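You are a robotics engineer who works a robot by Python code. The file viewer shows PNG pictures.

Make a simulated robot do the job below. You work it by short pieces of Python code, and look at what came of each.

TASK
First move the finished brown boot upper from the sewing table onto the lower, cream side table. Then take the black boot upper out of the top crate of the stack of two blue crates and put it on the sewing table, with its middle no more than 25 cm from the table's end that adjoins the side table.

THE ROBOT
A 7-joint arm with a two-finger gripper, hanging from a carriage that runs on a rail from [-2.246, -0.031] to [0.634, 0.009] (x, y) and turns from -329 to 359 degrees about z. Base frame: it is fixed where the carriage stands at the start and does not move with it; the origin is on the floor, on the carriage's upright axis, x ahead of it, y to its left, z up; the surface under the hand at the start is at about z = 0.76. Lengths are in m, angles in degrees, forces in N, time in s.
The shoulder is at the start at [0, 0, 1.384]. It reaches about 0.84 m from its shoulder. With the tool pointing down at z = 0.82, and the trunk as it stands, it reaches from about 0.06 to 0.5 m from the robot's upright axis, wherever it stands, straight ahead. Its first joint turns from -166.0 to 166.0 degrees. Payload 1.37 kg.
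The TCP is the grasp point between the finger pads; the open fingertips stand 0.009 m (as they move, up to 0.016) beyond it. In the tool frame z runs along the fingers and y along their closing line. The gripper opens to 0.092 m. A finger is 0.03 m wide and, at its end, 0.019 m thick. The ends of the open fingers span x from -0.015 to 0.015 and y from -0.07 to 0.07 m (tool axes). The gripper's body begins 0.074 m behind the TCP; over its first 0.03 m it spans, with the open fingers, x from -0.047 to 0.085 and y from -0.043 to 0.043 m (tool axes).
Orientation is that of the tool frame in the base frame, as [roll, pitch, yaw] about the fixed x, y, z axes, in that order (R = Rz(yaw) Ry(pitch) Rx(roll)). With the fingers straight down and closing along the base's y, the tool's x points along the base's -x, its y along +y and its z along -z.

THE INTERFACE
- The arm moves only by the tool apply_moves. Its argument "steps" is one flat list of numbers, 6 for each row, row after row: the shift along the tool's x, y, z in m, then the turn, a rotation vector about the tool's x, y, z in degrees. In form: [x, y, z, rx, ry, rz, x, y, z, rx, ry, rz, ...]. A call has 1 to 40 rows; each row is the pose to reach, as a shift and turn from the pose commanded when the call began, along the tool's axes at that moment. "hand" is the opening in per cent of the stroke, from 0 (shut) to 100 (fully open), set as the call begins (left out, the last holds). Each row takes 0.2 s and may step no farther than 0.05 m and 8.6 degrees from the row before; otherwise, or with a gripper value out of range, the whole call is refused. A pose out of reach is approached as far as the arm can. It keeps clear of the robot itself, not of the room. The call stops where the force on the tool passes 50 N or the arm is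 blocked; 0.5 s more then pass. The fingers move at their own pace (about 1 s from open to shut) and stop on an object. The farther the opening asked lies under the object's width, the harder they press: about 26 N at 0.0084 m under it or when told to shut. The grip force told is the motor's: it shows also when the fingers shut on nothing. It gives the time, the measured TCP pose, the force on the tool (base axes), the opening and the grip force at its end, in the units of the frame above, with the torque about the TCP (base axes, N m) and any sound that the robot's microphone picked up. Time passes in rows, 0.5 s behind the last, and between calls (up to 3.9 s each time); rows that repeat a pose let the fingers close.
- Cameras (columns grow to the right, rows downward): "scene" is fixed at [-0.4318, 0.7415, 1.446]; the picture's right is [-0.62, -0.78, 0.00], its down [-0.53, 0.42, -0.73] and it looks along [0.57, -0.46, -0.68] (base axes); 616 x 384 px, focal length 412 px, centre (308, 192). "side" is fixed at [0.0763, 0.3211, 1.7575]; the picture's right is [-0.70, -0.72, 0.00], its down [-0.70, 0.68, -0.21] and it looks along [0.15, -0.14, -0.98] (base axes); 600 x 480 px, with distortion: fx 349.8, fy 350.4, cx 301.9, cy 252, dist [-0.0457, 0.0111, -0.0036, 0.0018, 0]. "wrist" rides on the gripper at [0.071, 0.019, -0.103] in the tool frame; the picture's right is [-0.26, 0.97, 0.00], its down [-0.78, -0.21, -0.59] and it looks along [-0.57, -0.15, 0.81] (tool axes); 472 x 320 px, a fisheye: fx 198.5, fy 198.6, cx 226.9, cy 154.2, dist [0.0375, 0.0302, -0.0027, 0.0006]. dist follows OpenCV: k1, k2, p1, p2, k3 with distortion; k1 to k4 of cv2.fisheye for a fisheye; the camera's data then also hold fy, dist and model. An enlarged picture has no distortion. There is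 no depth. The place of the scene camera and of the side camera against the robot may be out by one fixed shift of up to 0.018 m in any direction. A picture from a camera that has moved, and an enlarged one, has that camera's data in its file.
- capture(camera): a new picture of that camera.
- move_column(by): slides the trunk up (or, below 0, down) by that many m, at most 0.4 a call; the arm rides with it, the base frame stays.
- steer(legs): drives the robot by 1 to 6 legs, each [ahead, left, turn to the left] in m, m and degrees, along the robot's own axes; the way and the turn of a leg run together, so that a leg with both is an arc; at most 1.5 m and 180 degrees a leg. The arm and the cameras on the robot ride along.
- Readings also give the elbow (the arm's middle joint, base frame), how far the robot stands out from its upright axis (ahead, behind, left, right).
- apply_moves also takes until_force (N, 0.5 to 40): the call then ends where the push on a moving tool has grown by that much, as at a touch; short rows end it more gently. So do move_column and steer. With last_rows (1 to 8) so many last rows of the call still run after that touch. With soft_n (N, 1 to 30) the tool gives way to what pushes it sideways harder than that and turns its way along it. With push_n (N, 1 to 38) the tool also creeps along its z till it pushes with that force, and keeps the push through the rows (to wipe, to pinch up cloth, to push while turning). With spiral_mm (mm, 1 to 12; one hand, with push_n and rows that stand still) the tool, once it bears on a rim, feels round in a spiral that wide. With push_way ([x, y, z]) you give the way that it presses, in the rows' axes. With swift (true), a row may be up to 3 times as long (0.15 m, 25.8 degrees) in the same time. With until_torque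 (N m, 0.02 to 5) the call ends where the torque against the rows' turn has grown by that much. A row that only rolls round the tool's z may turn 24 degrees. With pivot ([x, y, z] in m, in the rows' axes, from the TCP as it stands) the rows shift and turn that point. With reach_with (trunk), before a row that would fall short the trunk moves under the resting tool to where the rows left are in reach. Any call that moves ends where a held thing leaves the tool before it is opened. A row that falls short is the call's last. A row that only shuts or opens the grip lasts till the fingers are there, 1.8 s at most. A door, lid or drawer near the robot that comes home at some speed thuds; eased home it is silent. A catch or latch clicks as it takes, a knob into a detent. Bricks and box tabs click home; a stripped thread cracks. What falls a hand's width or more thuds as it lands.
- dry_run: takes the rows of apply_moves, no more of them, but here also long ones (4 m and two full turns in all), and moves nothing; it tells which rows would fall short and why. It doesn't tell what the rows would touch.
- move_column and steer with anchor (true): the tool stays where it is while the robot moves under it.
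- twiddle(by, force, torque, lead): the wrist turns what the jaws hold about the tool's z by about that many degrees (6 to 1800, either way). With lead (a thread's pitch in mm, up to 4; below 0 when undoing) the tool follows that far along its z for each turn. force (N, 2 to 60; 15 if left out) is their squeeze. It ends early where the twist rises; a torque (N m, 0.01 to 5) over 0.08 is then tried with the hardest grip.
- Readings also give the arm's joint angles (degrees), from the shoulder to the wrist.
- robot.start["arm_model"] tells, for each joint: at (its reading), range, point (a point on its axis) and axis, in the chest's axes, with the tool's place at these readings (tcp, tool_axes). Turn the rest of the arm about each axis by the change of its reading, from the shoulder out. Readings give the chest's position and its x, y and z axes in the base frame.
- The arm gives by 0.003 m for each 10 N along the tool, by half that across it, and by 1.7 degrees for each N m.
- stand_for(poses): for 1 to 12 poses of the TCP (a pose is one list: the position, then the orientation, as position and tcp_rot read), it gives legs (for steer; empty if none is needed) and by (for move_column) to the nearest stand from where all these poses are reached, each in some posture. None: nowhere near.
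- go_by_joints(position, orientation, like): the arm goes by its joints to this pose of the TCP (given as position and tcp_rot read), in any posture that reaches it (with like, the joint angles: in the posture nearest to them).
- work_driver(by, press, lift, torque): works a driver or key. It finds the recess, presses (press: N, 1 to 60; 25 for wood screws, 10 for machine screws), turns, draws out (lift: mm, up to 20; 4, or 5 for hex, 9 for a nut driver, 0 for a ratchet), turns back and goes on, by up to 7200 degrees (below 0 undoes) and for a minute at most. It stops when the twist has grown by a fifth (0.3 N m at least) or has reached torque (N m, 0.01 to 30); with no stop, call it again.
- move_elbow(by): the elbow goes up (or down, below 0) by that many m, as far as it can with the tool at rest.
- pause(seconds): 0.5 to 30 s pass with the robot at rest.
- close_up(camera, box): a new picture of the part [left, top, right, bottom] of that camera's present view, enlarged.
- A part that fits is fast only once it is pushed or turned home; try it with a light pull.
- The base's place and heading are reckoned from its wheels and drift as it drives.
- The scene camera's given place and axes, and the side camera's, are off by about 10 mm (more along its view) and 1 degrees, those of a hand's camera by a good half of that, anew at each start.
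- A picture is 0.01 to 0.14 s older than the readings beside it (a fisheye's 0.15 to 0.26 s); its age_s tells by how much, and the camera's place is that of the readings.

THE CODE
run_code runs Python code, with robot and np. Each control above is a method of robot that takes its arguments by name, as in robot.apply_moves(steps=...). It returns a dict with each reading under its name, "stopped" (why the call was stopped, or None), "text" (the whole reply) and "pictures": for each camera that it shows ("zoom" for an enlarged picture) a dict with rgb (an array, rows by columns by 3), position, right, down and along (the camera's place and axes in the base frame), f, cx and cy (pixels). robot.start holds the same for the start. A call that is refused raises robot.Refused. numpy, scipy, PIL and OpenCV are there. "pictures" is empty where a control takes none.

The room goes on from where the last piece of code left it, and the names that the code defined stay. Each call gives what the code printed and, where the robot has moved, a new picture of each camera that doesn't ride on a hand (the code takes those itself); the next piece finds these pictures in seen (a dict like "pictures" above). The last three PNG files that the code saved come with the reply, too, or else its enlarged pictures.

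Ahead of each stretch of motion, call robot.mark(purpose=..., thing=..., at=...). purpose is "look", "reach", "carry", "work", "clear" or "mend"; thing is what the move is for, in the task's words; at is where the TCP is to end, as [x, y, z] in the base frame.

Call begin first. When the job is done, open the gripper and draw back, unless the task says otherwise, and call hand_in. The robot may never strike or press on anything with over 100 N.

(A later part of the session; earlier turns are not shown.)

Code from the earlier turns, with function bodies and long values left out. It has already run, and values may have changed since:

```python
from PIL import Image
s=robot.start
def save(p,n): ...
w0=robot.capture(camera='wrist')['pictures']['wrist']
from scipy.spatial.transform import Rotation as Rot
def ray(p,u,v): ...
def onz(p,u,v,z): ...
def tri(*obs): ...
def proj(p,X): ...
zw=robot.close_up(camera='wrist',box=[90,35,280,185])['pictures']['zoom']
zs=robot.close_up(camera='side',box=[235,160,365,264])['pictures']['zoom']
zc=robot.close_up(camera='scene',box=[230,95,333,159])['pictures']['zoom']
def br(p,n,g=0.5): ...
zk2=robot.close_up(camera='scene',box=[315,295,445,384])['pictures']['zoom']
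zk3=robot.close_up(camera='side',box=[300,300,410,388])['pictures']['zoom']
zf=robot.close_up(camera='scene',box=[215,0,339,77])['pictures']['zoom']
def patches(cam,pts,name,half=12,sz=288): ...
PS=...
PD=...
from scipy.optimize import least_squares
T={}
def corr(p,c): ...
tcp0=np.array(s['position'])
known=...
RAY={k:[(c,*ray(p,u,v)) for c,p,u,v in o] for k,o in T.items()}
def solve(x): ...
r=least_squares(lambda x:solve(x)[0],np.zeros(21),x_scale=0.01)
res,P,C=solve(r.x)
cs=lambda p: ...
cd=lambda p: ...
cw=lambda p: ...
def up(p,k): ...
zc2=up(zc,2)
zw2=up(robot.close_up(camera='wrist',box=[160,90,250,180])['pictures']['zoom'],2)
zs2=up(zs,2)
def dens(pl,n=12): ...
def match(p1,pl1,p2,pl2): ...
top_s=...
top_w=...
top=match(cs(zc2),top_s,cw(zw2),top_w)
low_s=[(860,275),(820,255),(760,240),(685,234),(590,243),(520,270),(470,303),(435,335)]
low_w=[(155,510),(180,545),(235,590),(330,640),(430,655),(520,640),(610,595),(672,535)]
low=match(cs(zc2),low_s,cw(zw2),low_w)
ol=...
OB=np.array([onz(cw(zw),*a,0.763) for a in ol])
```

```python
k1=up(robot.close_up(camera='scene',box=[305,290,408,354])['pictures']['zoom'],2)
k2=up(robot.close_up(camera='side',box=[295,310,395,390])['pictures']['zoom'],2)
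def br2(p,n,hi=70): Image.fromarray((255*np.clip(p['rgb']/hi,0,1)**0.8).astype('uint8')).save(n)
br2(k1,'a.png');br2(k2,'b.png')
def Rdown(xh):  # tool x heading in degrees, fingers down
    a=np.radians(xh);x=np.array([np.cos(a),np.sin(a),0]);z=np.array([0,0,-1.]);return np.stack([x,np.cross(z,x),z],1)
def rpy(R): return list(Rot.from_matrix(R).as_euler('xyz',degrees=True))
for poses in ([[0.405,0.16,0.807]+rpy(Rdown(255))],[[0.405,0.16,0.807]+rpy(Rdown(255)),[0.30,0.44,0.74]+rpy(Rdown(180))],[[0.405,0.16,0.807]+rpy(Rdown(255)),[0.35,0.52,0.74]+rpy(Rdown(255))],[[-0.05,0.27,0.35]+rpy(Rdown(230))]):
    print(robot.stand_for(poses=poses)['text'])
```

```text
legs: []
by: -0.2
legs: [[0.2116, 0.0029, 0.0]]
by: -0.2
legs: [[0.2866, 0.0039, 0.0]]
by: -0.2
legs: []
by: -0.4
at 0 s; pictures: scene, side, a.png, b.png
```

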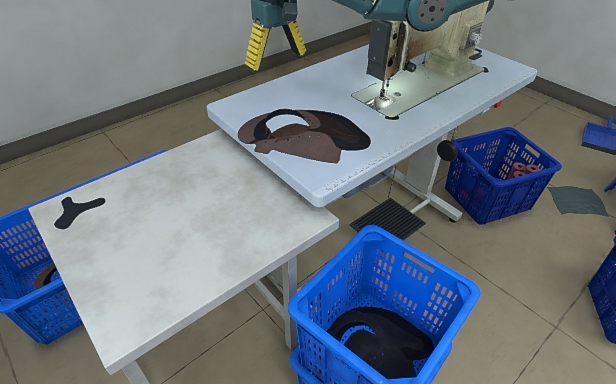

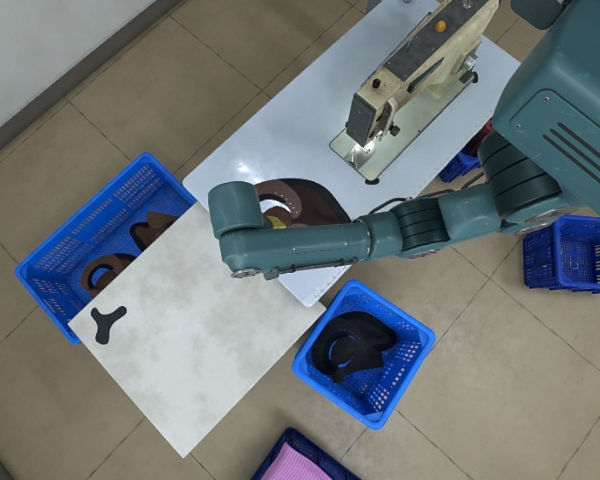

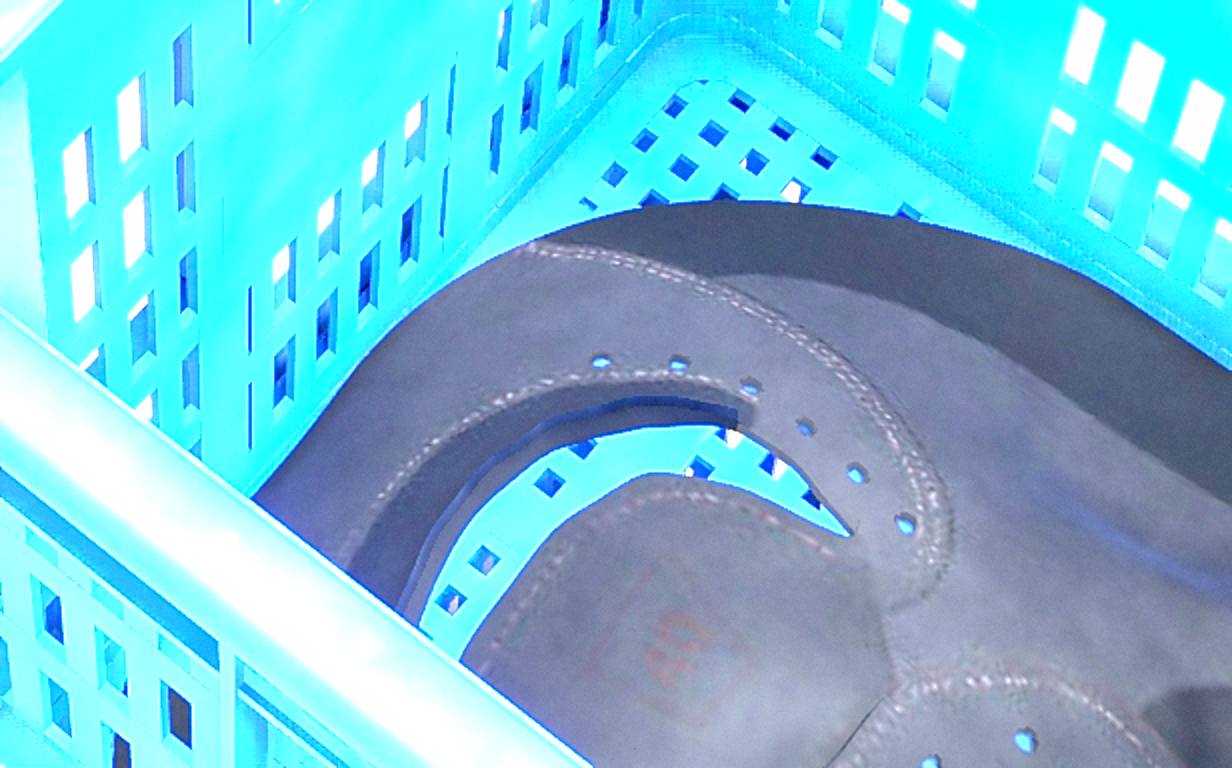

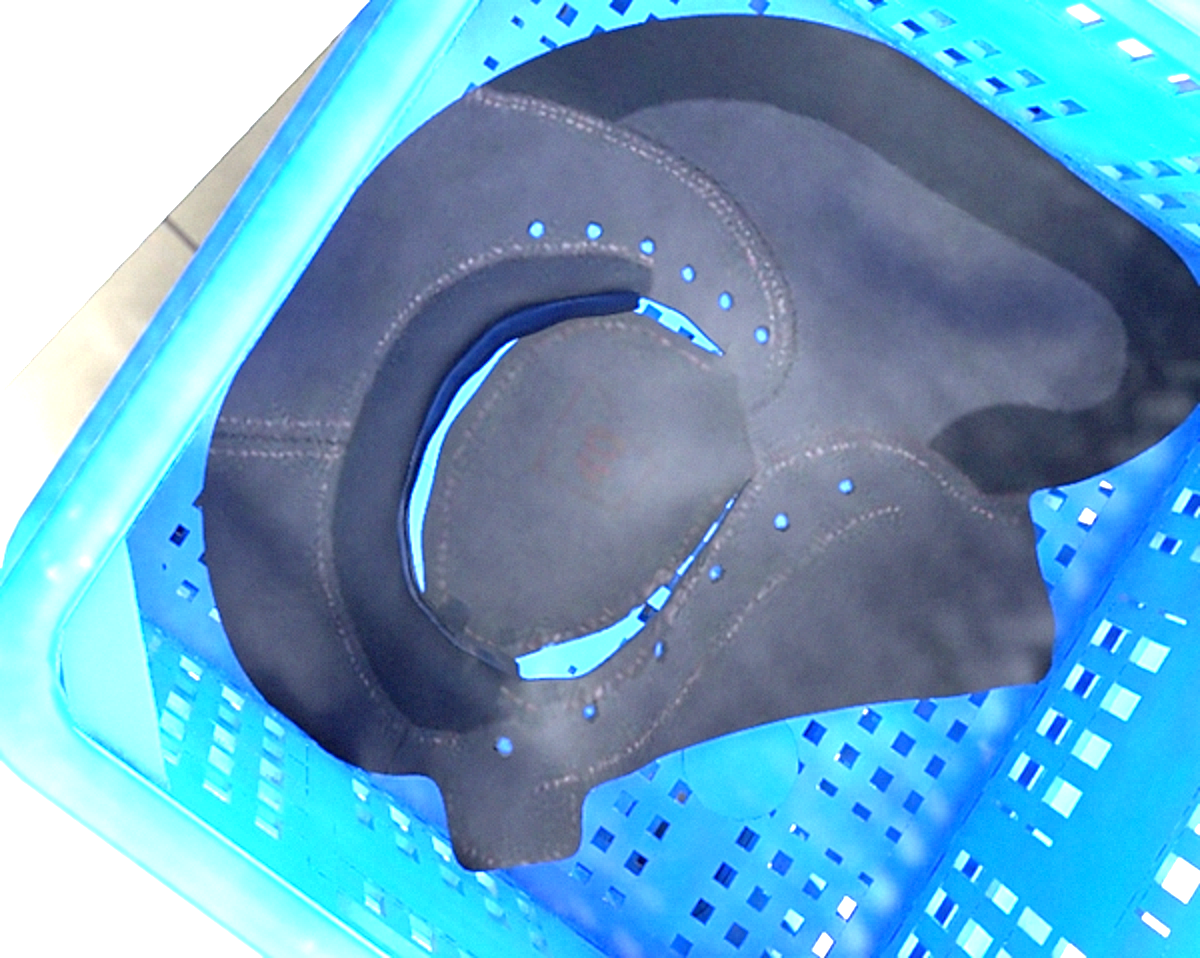

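```python
from scipy.spatial.transform import Slerp
from scipy.interpolate import PchipInterpolator
last=dict(s)
def pose(): return np.array(last['position'],float),Rot.from_euler('xyz',last['tcp_rot'],degrees=True).as_matrix()
def rows_for(wps,v=0.04,w=7.0,nmin=2):
    p0,R0=pose();Ps=[p0]+[np.array(a,float) for a,b in wps];Rs=[R0]
    for a,b in wps: Rs.append(Rs[-1] if b is None else b)
    seg=[max(np.linalg.norm(Ps[i+1]-Ps[i])/v,np.degrees(Rot.from_matrix(Rs[i].T@Rs[i+1]).magnitude())/w,1e-3) for i in range(len(wps))]
    t=np.r_[0,np.cumsum(seg)]
    fp=PchipInterpolator(t,np.array(Ps));fr=Slerp(t,Rot.from_matrix(np.array(Rs)))
    n=max(nmin,int(np.ceil(t[-1]))+2)
    while True:
        wt=np.minimum(1,np.minimum(np.arange(1,n+1),np.arange(n,0,-1))/3.);u=np.minimum(np.cumsum(wt)/wt.sum()*t[-1],t[-1])
        PP=fp(u);RR=fr(u)
        dp=np.linalg.norm(np.diff(np.vstack([p0,PP]),axis=0),axis=1).max()
        RA=Rot.from_matrix(np.concatenate([R0[None],RR.as_matrix()]));dr=np.degrees((RA[:-1].inv()*RA[1:]).magnitude()).max()
        if dp<0.048 and dr<8.3: break
        n+=1
    out=[]
    for p,R in zip(PP,RR.as_matrix()): out+=list(R0.T@(p-p0))+list(Rot.from_matrix(R0.T@R).as_rotvec(degrees=True))
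    return [float(x) for x in out]
def rep(r):
    global last
    last=r
    print({k:r.get(k) for k in('t','stopped','position','tcp_rot','wrist_force','moment','width','grip_force','joint angles','elbow','chest position')})
    for l in r['text'].split('\n'):
        if 'sound' in l.lower() or 'mean' in l.lower() or 'heard' in l.lower(): print(l)
    return r
def go(wps,v=0.04,w=7.0,nmin=2,hold=0,**k):
    st=rows_for(wps,v,w,nmin);st+=st[-6:]*hold
    return rep(robot.apply_moves(steps=st,**k))
def dry(wps): print(robot.dry_run(steps=rows_for(wps))['text'])
wp=[([0.403,0.160,1.055],Rdown(255))]
d=robot.dry_run(steps=rows_for(wp));print(d['text'])
```

```text
every row is in reach
at 0 s; pictures: scene, side
```

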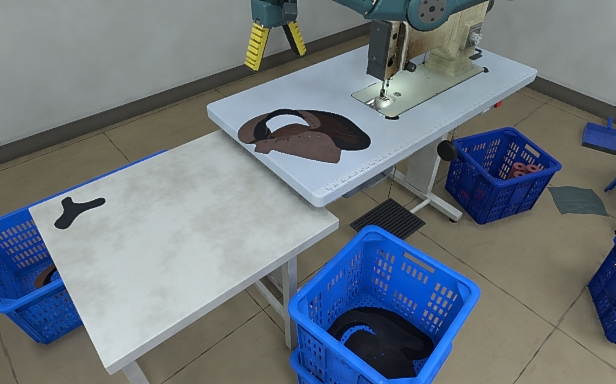

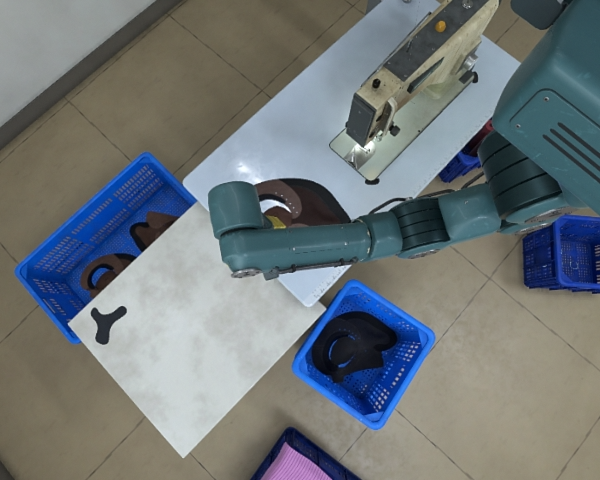

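```python
robot.mark(purpose='reach',thing='brown boot upper',at=[0.404,0.160,0.806])
go([([0.404,0.160,1.055],Rdown(255))],hand=50)
rep(robot.move_column(by=-0.19))
print(last['text'])
w1=robot.capture(camera='wrist')['pictures']['wrist'];w1u=up(w1,3);br(w1u,'a.png',0.6)
s1=up(robot.close_up(camera='scene',box=[215,60,365,154])['pictures']['zoom'],2);br(s1,'b.png',0.6)
```

```text
{'t': 3.4, 'stopped': None, 'position': [0.404, 0.1615, 1.0551], 'tcp_rot': [179.8, 0.0, -105.0], 'wrist_force': [0.3, 0.2, -0.3], 'moment': [0.02, 0.03, 0.01], 'width': 0.0467, 'grip_force': 3.2, 'joint angles': [-29.8, -5.5, 78.4, 36.3, 0.2, -109.2, -45.1], 'elbow': [0.1259, 0.0698, 1.2159], 'chest position': [-0.0001, 0.0007, 1.3824]}
{'t': 7.1, 'stopped': None, 'position': [0.4028, 0.1607, 0.8656], 'tcp_rot': [179.9, 0.1, -105.1], 'wrist_force': [0.6, 0.3, -0.9], 'moment': [-0.01, 0.03, -0.01], 'width': 0.0467, 'grip_force': 2.4, 'joint angles': [-29.7, -5.6, 77.5, 37.2, 0.2, -109.2, -45.1], 'elbow': [0.1255, 0.0679, 1.0266], 'chest position': [0.0, -0.0014, 1.1979]}
t: 7.1
position: [0.4028, 0.1607, 0.8656]
tcp_rot: [179.9, 0.1, -105.1]
wrist_force: [0.6, 0.3, -0.9]
moment: [-0.01, 0.03, -0.01]
width: 0.0467
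grip_force: 2.4
joint angles: [-29.7, -5.6, 77.5, 37.2, 0.2, -109.2, -45.1]
elbow: [0.1255, 0.0679, 1.0266]
trunk travel left (down, up): [-0.232, 0.428]
robot x, y, heading: [-0.0046, 0.0002, 0.1]
stands out: [0.451, 0.094, 0.262, 0.094]
chest position: [0.0, -0.0014, 1.1979]
chest axes: [[1.0, 0.0, 0.0], [0.0, 1.0, 0.0], [0.0, 0.0, 1.0]]
at 7 s; pictures: scene, side, a.png, b.png
```

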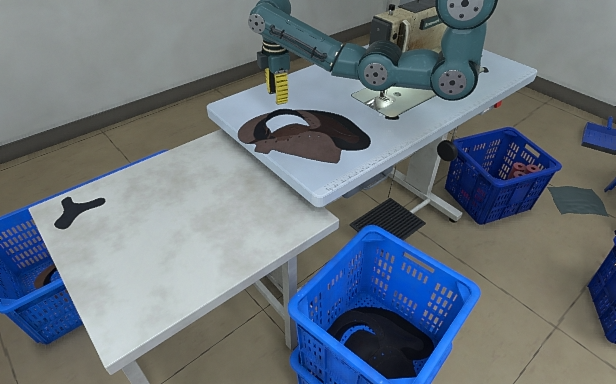

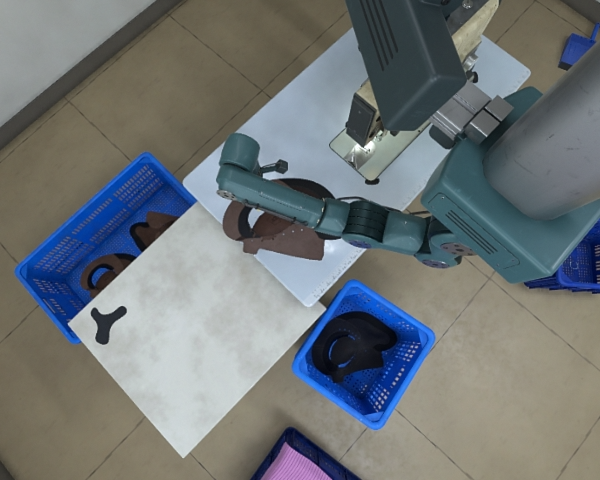

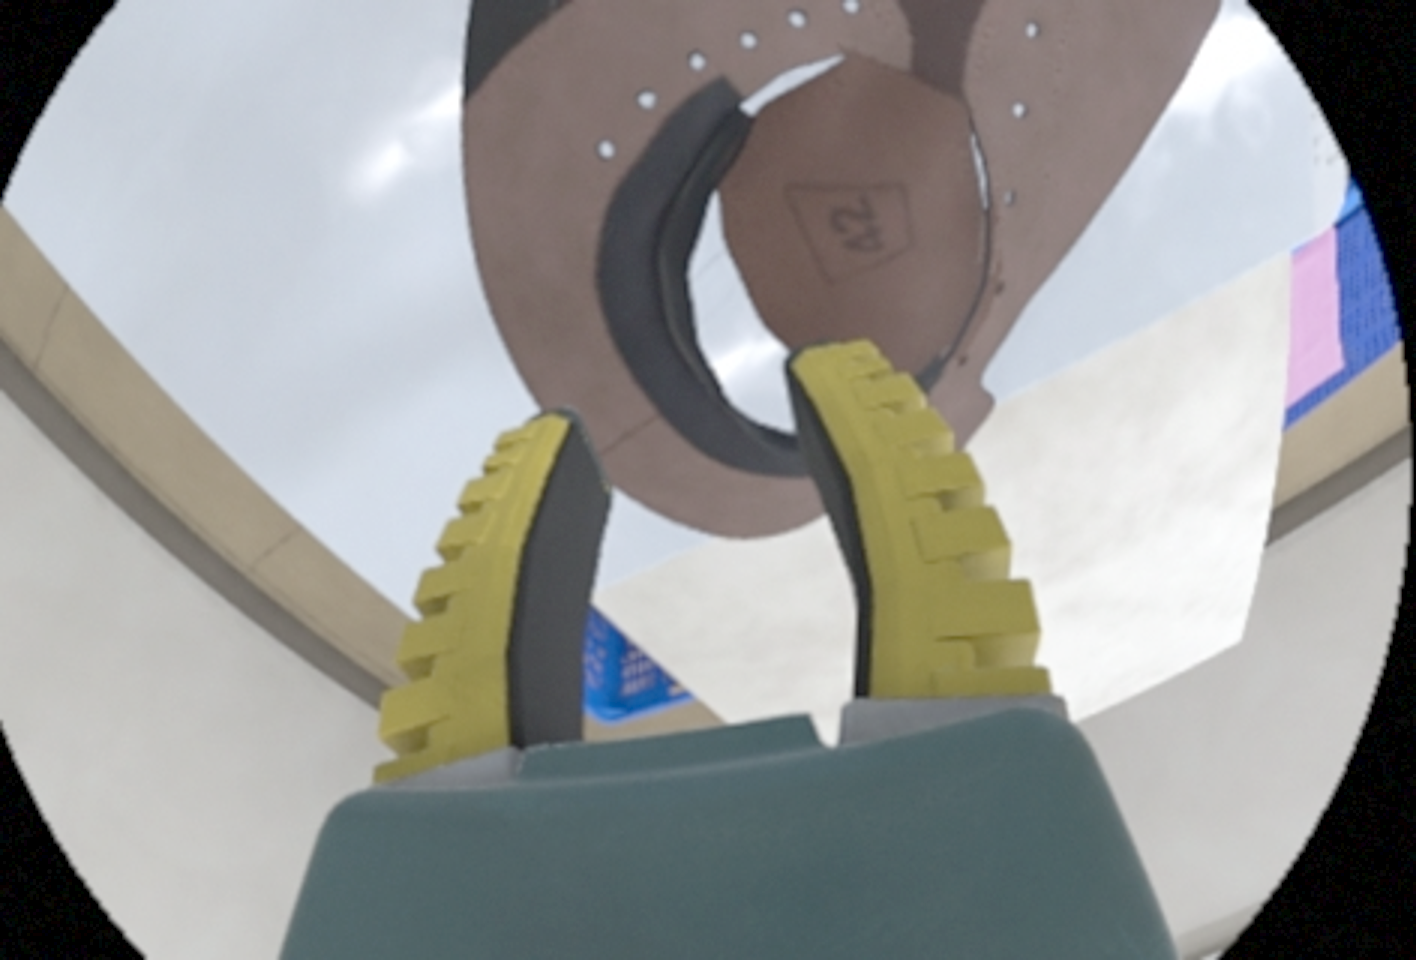

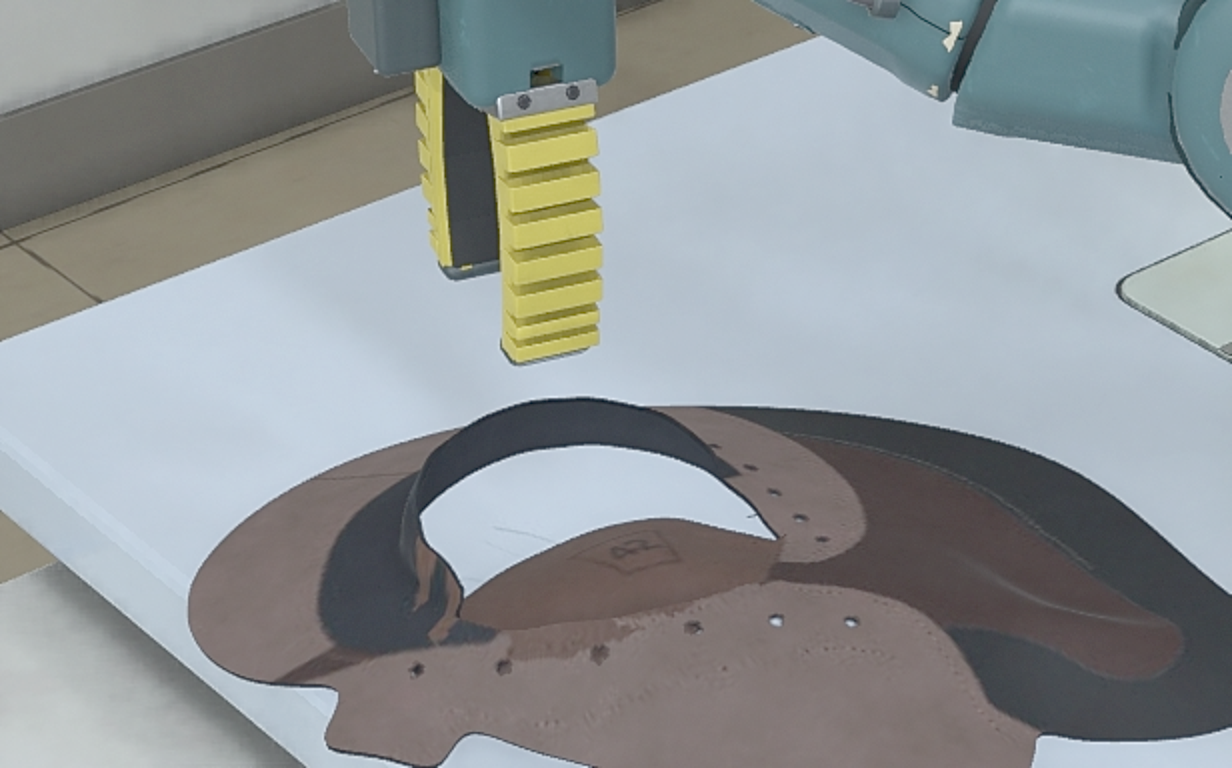

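```python
def camR(p): return np.stack([p['right'],p['down'],p['along']],1)
Rw0=camR(w0)
def cw(p):
    Q=camR(p)@Rw0.T;return corr(p,np.r_[Q@C['w'][:3],Q@C['w'][3:]])
obs={'f0':(851,6),'f1':(798,19),'f2':(748,40),'f3':(697,62),'f4':(647,100),'f5':(606,149),'n0':(1031,30),'n1':(1019,109),'n2':(1009,198),'n3':(999,286)}
for k,v in obs.items(): print(k,proj(cw(w1u),P[k]).round(),v,tri((cw(w1u),*v),*[({'s':cs,'d':cd,'w':cw}[c](p),a,b) for c,p,a,b in T[k]]),P[k].round(4))
print(proj(cw(w1u),top[:8]).round()); print(proj(cw(w1u),low).round())
```

```text
f0 [[851.  13.]] (851, 6) (array([0.3141, 0.1022, 0.7828]), [0.0015, 0.0004, 0.0003, 0.001]) [0.3143 0.1027 0.7829]
f1 [[798.  27.]] (798, 19) (array([0.3296, 0.0992, 0.7824]), [0.0017, 0.0006, 0.0005, 0.0012]) [0.3298 0.0997 0.7825]
f2 [[747.  49.]] (748, 40) (array([0.3456, 0.0981, 0.7841]), [0.0019, 0.0009, 0.0002, 0.0012]) [0.346  0.0986 0.784 ]
f3 [[693.  71.]] (697, 62) (array([0.3615, 0.0967, 0.7854]), [0.002, 0.001, 0.001, 0.0002]) [0.3623 0.0969 0.7848]
f4 [[643. 110.]] (647, 100) (array([0.3793, 0.0991, 0.7862]), [0.0023, 0.0008, 0.0015, 0.0001]) [0.3801 0.0994 0.7857]
f5 [[600. 161.]] (606, 149) (array([0.3977, 0.1052, 0.784 ]), [0.0028, 0.001, 0.0018]) [0.3993 0.1056 0.7831]
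n0 [[1038.   38.]] (1031, 30) (array([0.2655, 0.1289, 0.7864]), [0.0012, 0.0007, 0.001]) [0.2648 0.1305 0.788 ]
n1 [[1023.  121.]] (1019, 109) (array([0.2794, 0.1499, 0.7882]), [0.002, 0.0012, 0.0011]) [0.279  0.1516 0.7897]
n2 [[1007.  210.]] (1009, 198) (array([0.2925, 0.1752, 0.7886]), [0.0025, 0.0009, 0.0017]) [0.2931 0.1764 0.7891]
n3 [[997. 297.]] (999, 286) (array([0.3033, 0.2049, 0.7846]), [0.0025, 0.0016, 0.0009]) [0.3039 0.206  0.7853]
[[736. 121.]
 [728. 154.]
 [711. 191.]
 [689. 235.]
 [674. 286.]
 [684. 348.]
 [704. 393.]
 [725. 427.]]
[[732. 124.]
 [705. 156.]
 [683. 202.]
 [656. 260.]
 [664. 330.]
 [688. 377.]
 [722. 409.]
 [762. 434.]]
at 7 s; pictures: none, as the robot has not moved
```

```python
robot.mark(purpose='reach',thing='brown boot upper',at=[0.402,0.158,0.807])
go([([0.402,0.158,0.807],Rdown(255))],v=0.02,until_force=5)
rep(robot.apply_moves(steps=[0]*6,hand=0))
w2=robot.capture(camera='wrist')['pictures']['wrist'];br(up(w2,2),'a.png',0.6)
s1=up(robot.close_up(camera='scene',box=[215,75,385,181])['pictures']['zoom'],2);br(s1,'b.png',0.6)
```

```text
{'t': 9.9, 'stopped': None, 'position': [0.4018, 0.1576, 0.807], 'tcp_rot': [-179.8, -0.3, -105.1], 'wrist_force': [0.9, -0.4, 0.1], 'moment': [-0.03, -0.04, 0.01], 'width': 0.0467, 'grip_force': 1.8, 'joint angles': [-29.6, -7.2, 71.9, 36.4, -0.3, -101.2, -45.4], 'elbow': [0.1189, 0.0672, 1.0071], 'chest position': [-0.0002, -0.0014, 1.198]}
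{'t': 10.9, 'stopped': None, 'position': [0.4021, 0.1578, 0.807], 'tcp_rot': [-179.8, -0.2, -105.1], 'wrist_force': [0.5, 0.0, 0.7], 'moment': [0.02, -0.01, 0.0], 'width': 0.0, 'grip_force': 20.6, 'joint angles': [-29.6, -7.2, 71.9, 36.4, -0.3, -101.1, -45.4], 'elbow': [0.1189, 0.0672, 1.0071], 'chest position': [0.0, -0.0014, 1.198]}
mean force: [0.04, 0.1, 0.07]
at 11 s; pictures: scene, side, a.png, b.png
```

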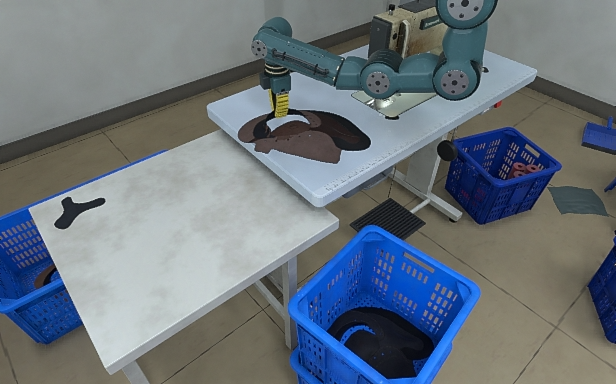

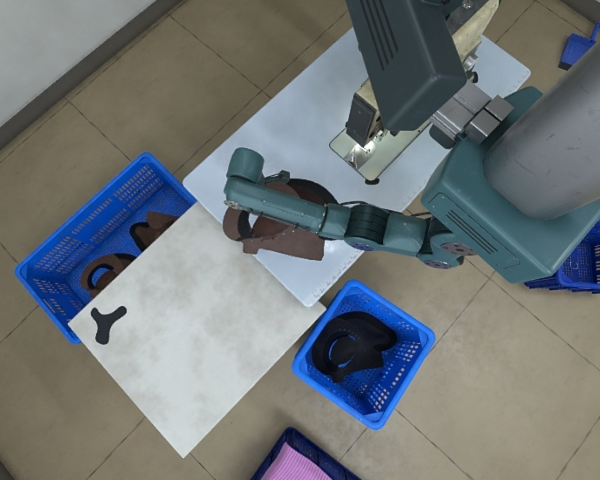

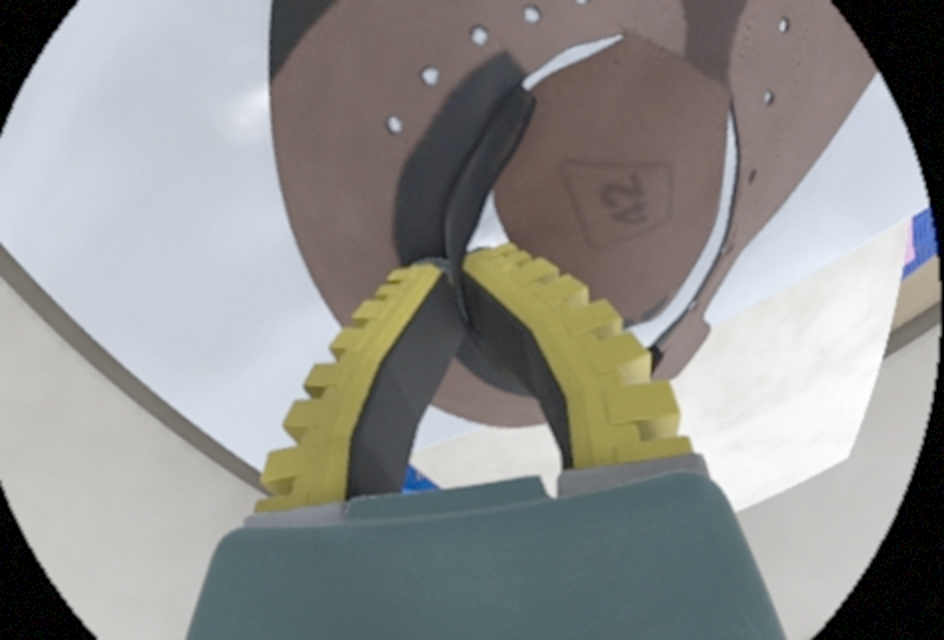

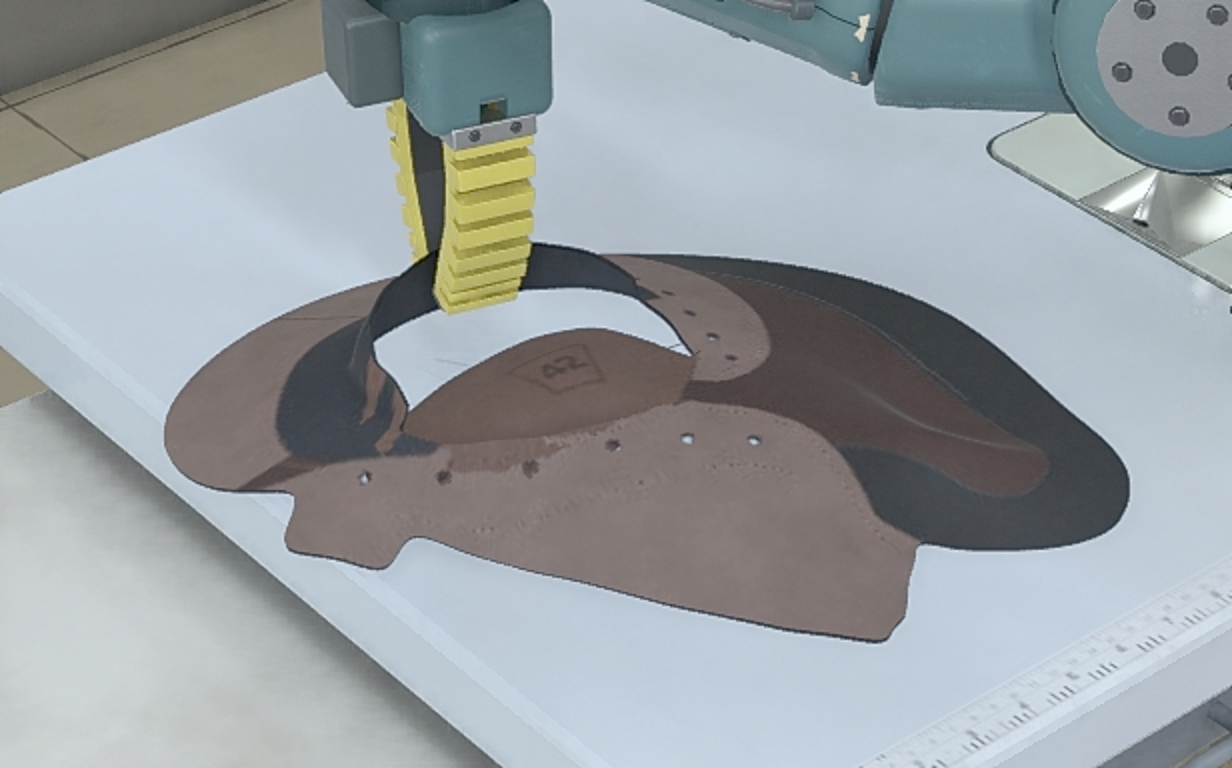

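```python
robot.mark(purpose='carry',thing='brown boot upper',at=[0.31,0.45,0.742])
go([([0.402,0.160,0.885],None)],v=0.02)
w2=robot.capture(camera='wrist')['pictures']['wrist'];br(up(w2,2),'a.png',0.6)
s1=up(robot.close_up(camera='scene',box=[205,60,395,179])['pictures']['zoom'],2);br(s1,'b.png',0.6)
d1=up(robot.close_up(camera='side',box=[200,150,360,278])['pictures']['zoom'],2);br(d1,'c.png',0.6)
```

```text
{'t': 12.6, 'stopped': None, 'position': [0.4028, 0.1608, 0.8859], 'tcp_rot': [-179.8, -0.2, -105.1], 'wrist_force': [0.3, -0.1, -1.6], 'moment': [0.05, 0.0, 0.03], 'width': 0.0, 'grip_force': 19.8, 'joint angles': [-29.9, -4.9, 78.4, 38.4, -0.3, -111.9, -45.2], 'elbow': [0.1268, 0.0752, 1.0326], 'chest position': [-0.0001, -0.0014, 1.198]}
at 13 s; pictures: scene, side, a.png, b.png, c.png
```

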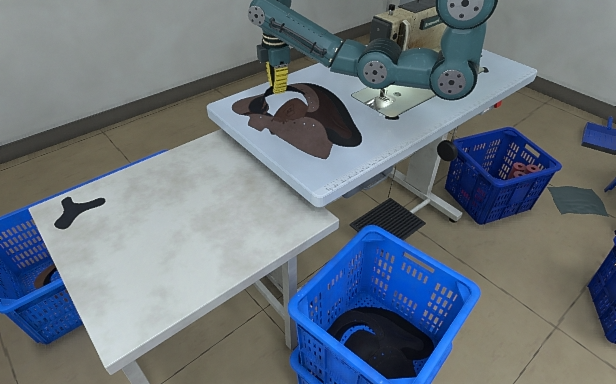

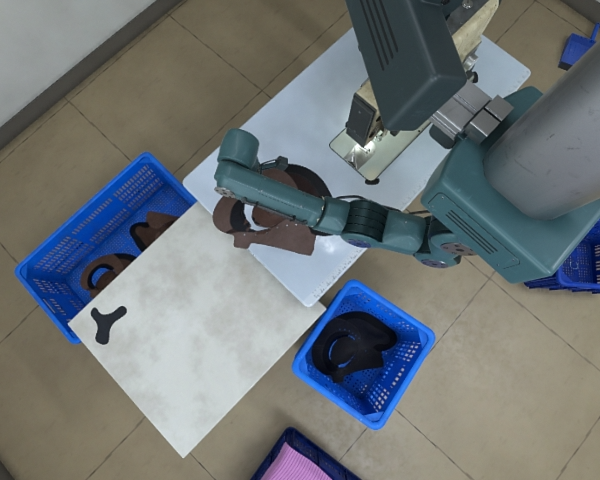

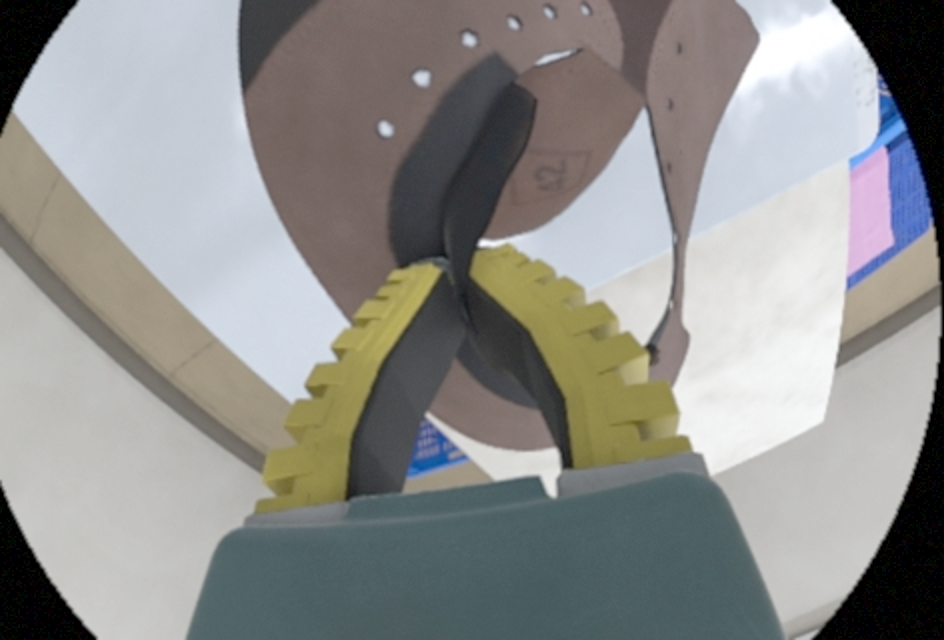

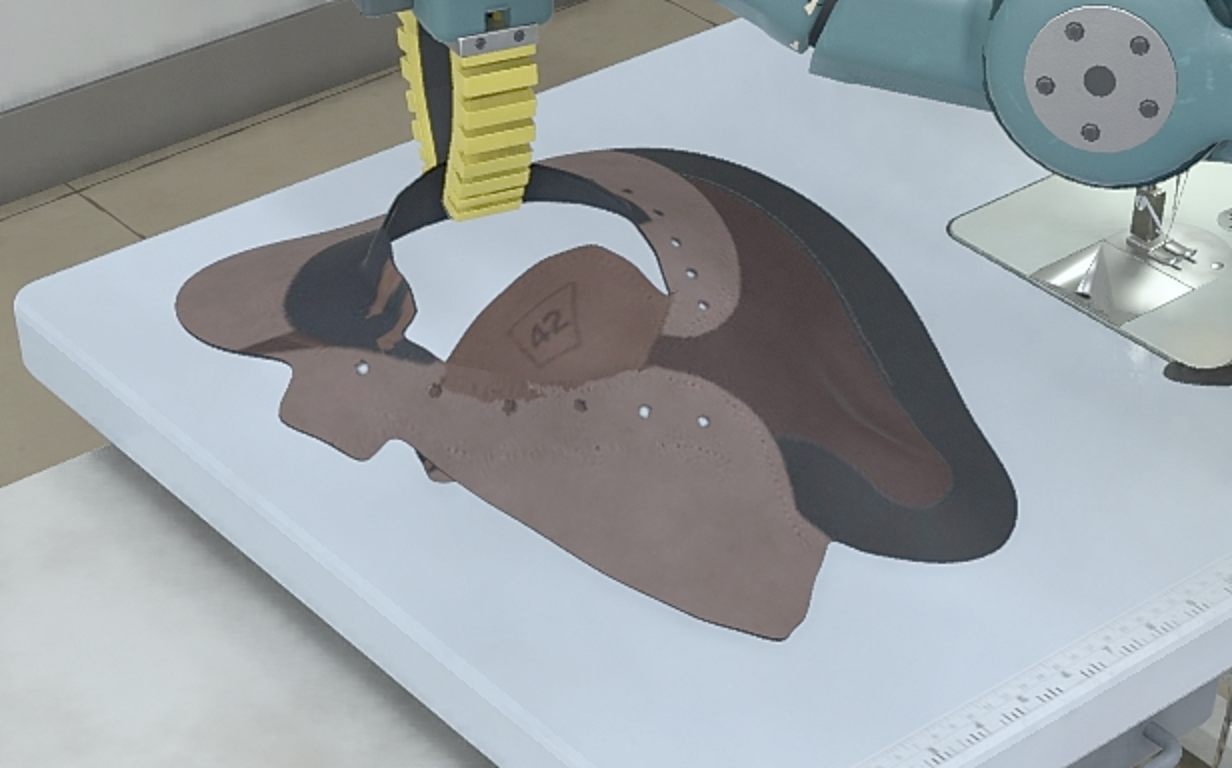

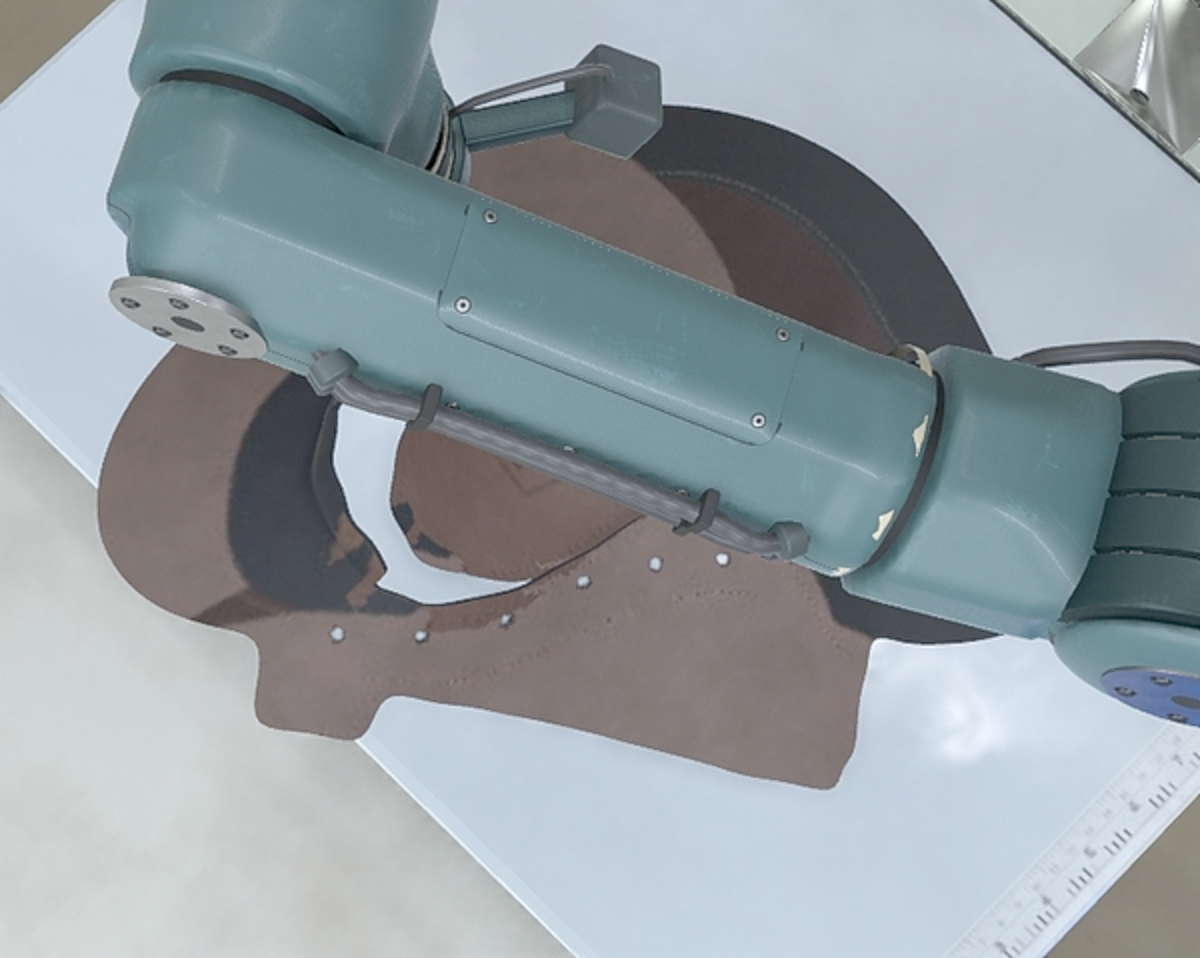

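```python
dry([([0.402,0.17,0.99],Rdown(255)),([0.36,0.34,1.0],Rdown(218)),([0.28,0.47,0.96],Rdown(180))])
dry([([0.36,0.34,0.9],Rdown(218)),([0.28,0.47,0.9],Rdown(180)),([0.32,0.43,0.742],Rdown(180))])
print(tri((cs(s1),785,638),(cd(d1),835,786)),tri((cs(s1),703,421),(cd(d1),723,560)),tri((cs(s1),362,368),(cd(d1),337,634)))
```

```text
would fall short: row 3, 4, 5, 6 (row 3: joint 3, 6 at its end (1 is at the shoulder); short by 0.015 m and 0.0 degrees; another posture of the arm reaches the last pose; with reach_with the robot looks for a place from which the rows are in reach)
every row is in reach
(array([0.1983, 0.1591, 0.7647]), [0.0004, 0.0004]) (array([0.2809, 0.1371, 0.8174]), [0.0004, 0.0004]) (array([0.3473, 0.2604, 0.8571]), [0.0002, 0.0002])
at 13 s; pictures: scene, side
```

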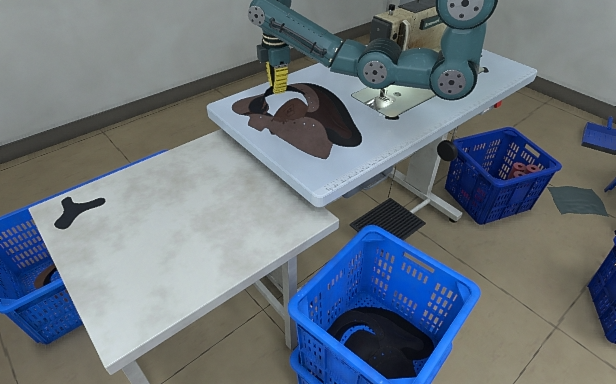

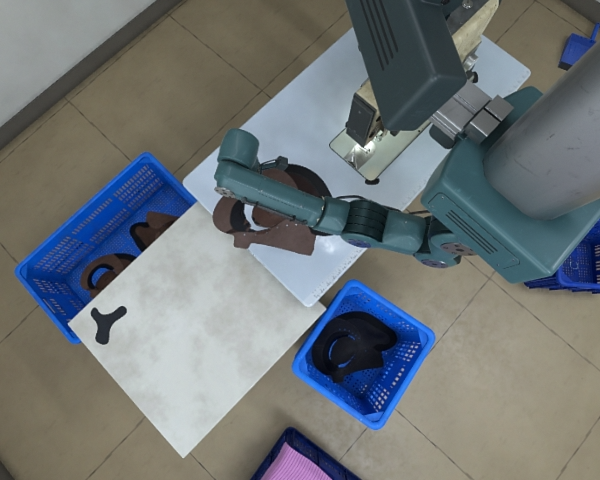

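```python
wp=[([0.425,0.20,0.95],Rdown(255)),([0.42,0.27,1.0],Rdown(250)),([0.37,0.38,1.0],Rdown(215)),([0.29,0.46,0.97],Rdown(180))]
t=robot.dry_run(steps=rows_for(wp,v=0.03,w=6))['text'];print(t)
if t.startswith('every'):
    robot.mark(purpose='carry',thing='brown boot upper',at=[0.32,0.43,0.742])
    go(wp,v=0.03,w=6)
    s1=up(robot.close_up(camera='scene',box=[60,40,300,240])['pictures']['zoom'],2);br(s1,'b.png',0.6)
    d1=up(robot.close_up(camera='side',box=[120,230,300,390])['pictures']['zoom'],2);br(d1,'c.png',0.6)
```

```text
every row is in reach
{'t': 17.1, 'stopped': None, 'position': [0.2872, 0.4591, 0.9679], 'tcp_rot': [179.8, -0.3, -179.7], 'wrist_force': [0.7, -0.2, -2.1], 'moment': [-0.04, -0.06, 0.02], 'width': 0.0, 'grip_force': 20.5, 'joint angles': [-64.1, 39.9, 57.4, 11.2, 0.4, -108.3, 64.0], 'elbow': [0.1069, 0.2239, 1.1344], 'chest position': [0.0, -0.0014, 1.198]}
at 17 s; pictures: scene, side, b.png, c.png
```

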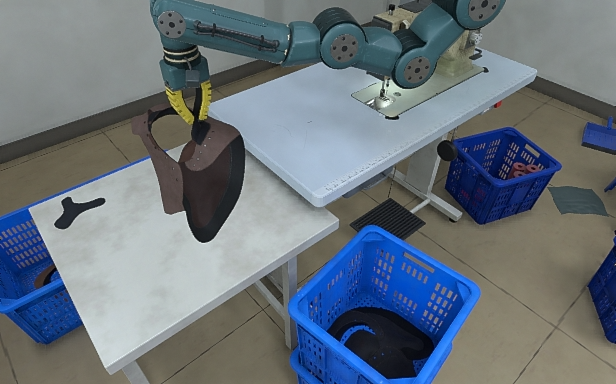

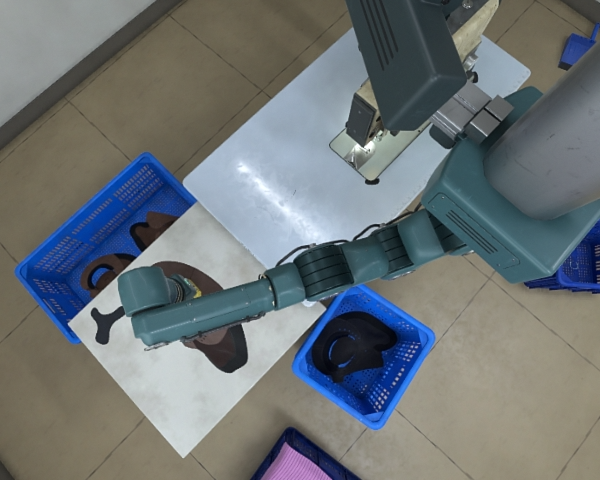

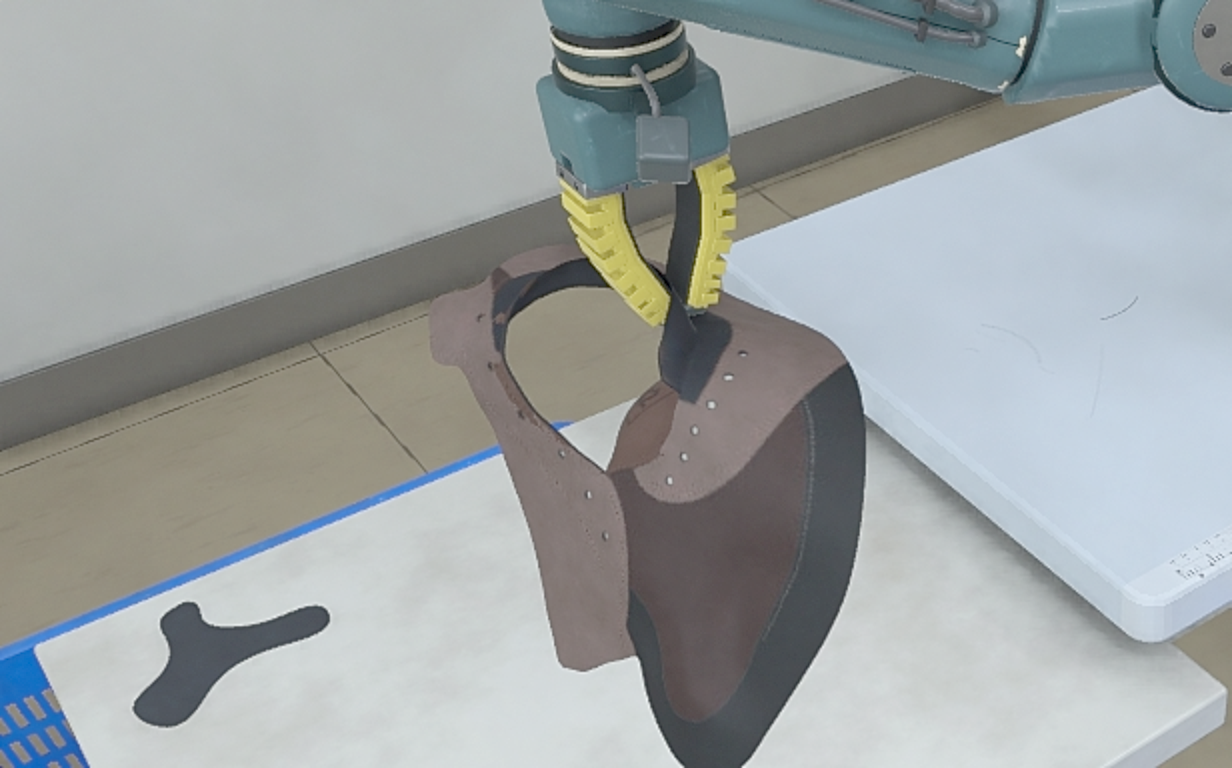

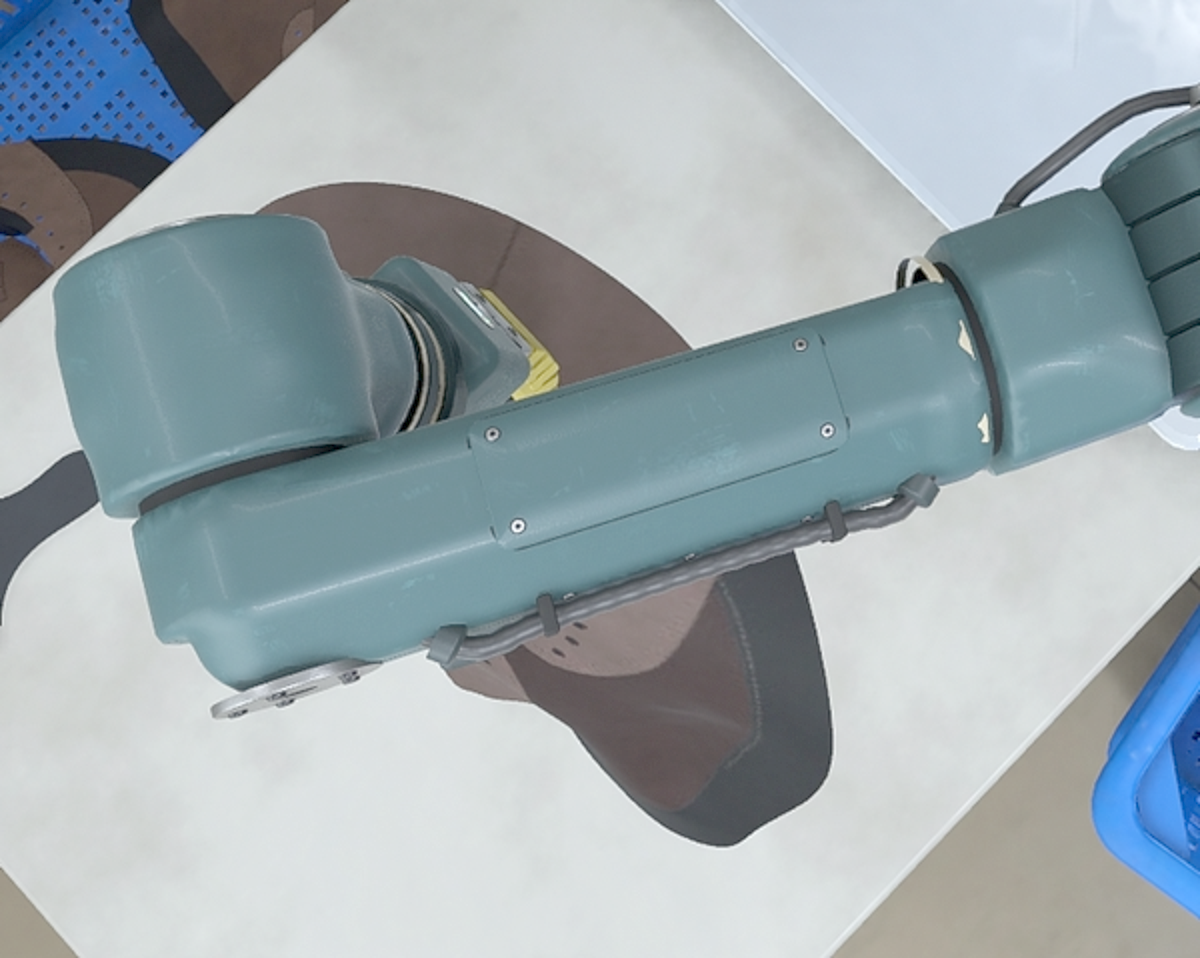

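```python
S=cs(seen['scene']);D=cd(seen['side'])
print('toe',tri((S,204,242),(cd(d1),722,846)))
for z in (0.74,0.76,0.78,0.8):
    X=onz(cs(s1),572,669,z);print(X.round(3),proj(cd(d1),X).round(), np.linalg.norm(X-pose()[0]))
w2=robot.capture(camera='wrist')['pictures']['wrist'];w2u=up(w2,2);br(w2u,'a.png',0.6)
```

```text
toe (array([0.1237, 0.5479, 0.7774]), [0.0071, 0.0071])
[0.288 0.568 0.74 ] [[464. 611.]] 0.25271701808653974
[0.267 0.573 0.76 ] [[470. 652.]] 0.23794624014789462
[0.247 0.578 0.78 ] [[477. 695.]] 0.22598521028442628
[0.226 0.583 0.8  ] [[484. 740.]] 0.2172984064158847
at 17 s; pictures: a.png
```

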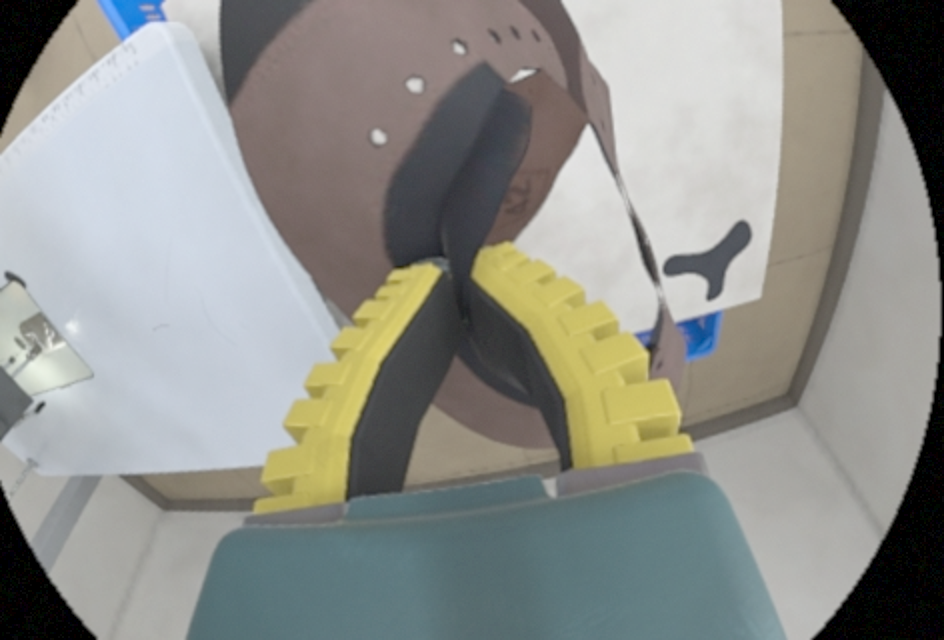

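```python
R=Rdown(180)
wp=[([0.272,0.505,0.925],R),([0.27,0.513,0.888],R),([0.285,0.473,0.85],R),([0.298,0.44,0.815],R),([0.307,0.42,0.775],R),([0.311,0.412,0.744],R)]
t=robot.dry_run(steps=rows_for(wp,v=0.022))['text'];print(t)
if t.startswith('every'):
    robot.mark(purpose='carry',thing='brown boot upper',at=[0.311,0.412,0.744])
    go(wp,v=0.022)
    s1=up(robot.close_up(camera='scene',box=[80,130,320,300])['pictures']['zoom'],2);br(s1,'b.png',0.6)
    w2=robot.capture(camera='wrist')['pictures']['wrist'];w2u=up(w2,2);br(w2u,'a.png',0.6)
```

```text
every row is in reach
{'t': 20.9, 'stopped': None, 'position': [0.3129, 0.4124, 0.7475], 'tcp_rot': [-179.9, 0.2, -180.0], 'wrist_force': [0.7, 0.3, -0.8], 'moment': [0.0, 0.02, 0.01], 'width': 0.0, 'grip_force': 20.1, 'joint angles': [-59.5, 26.6, 43.0, 14.0, -0.2, -83.6, 59.6], 'elbow': [0.1148, 0.1983, 1.036], 'chest position': [0.0, -0.0013, 1.198]}
at 21 s; pictures: scene, side, b.png, a.png
```

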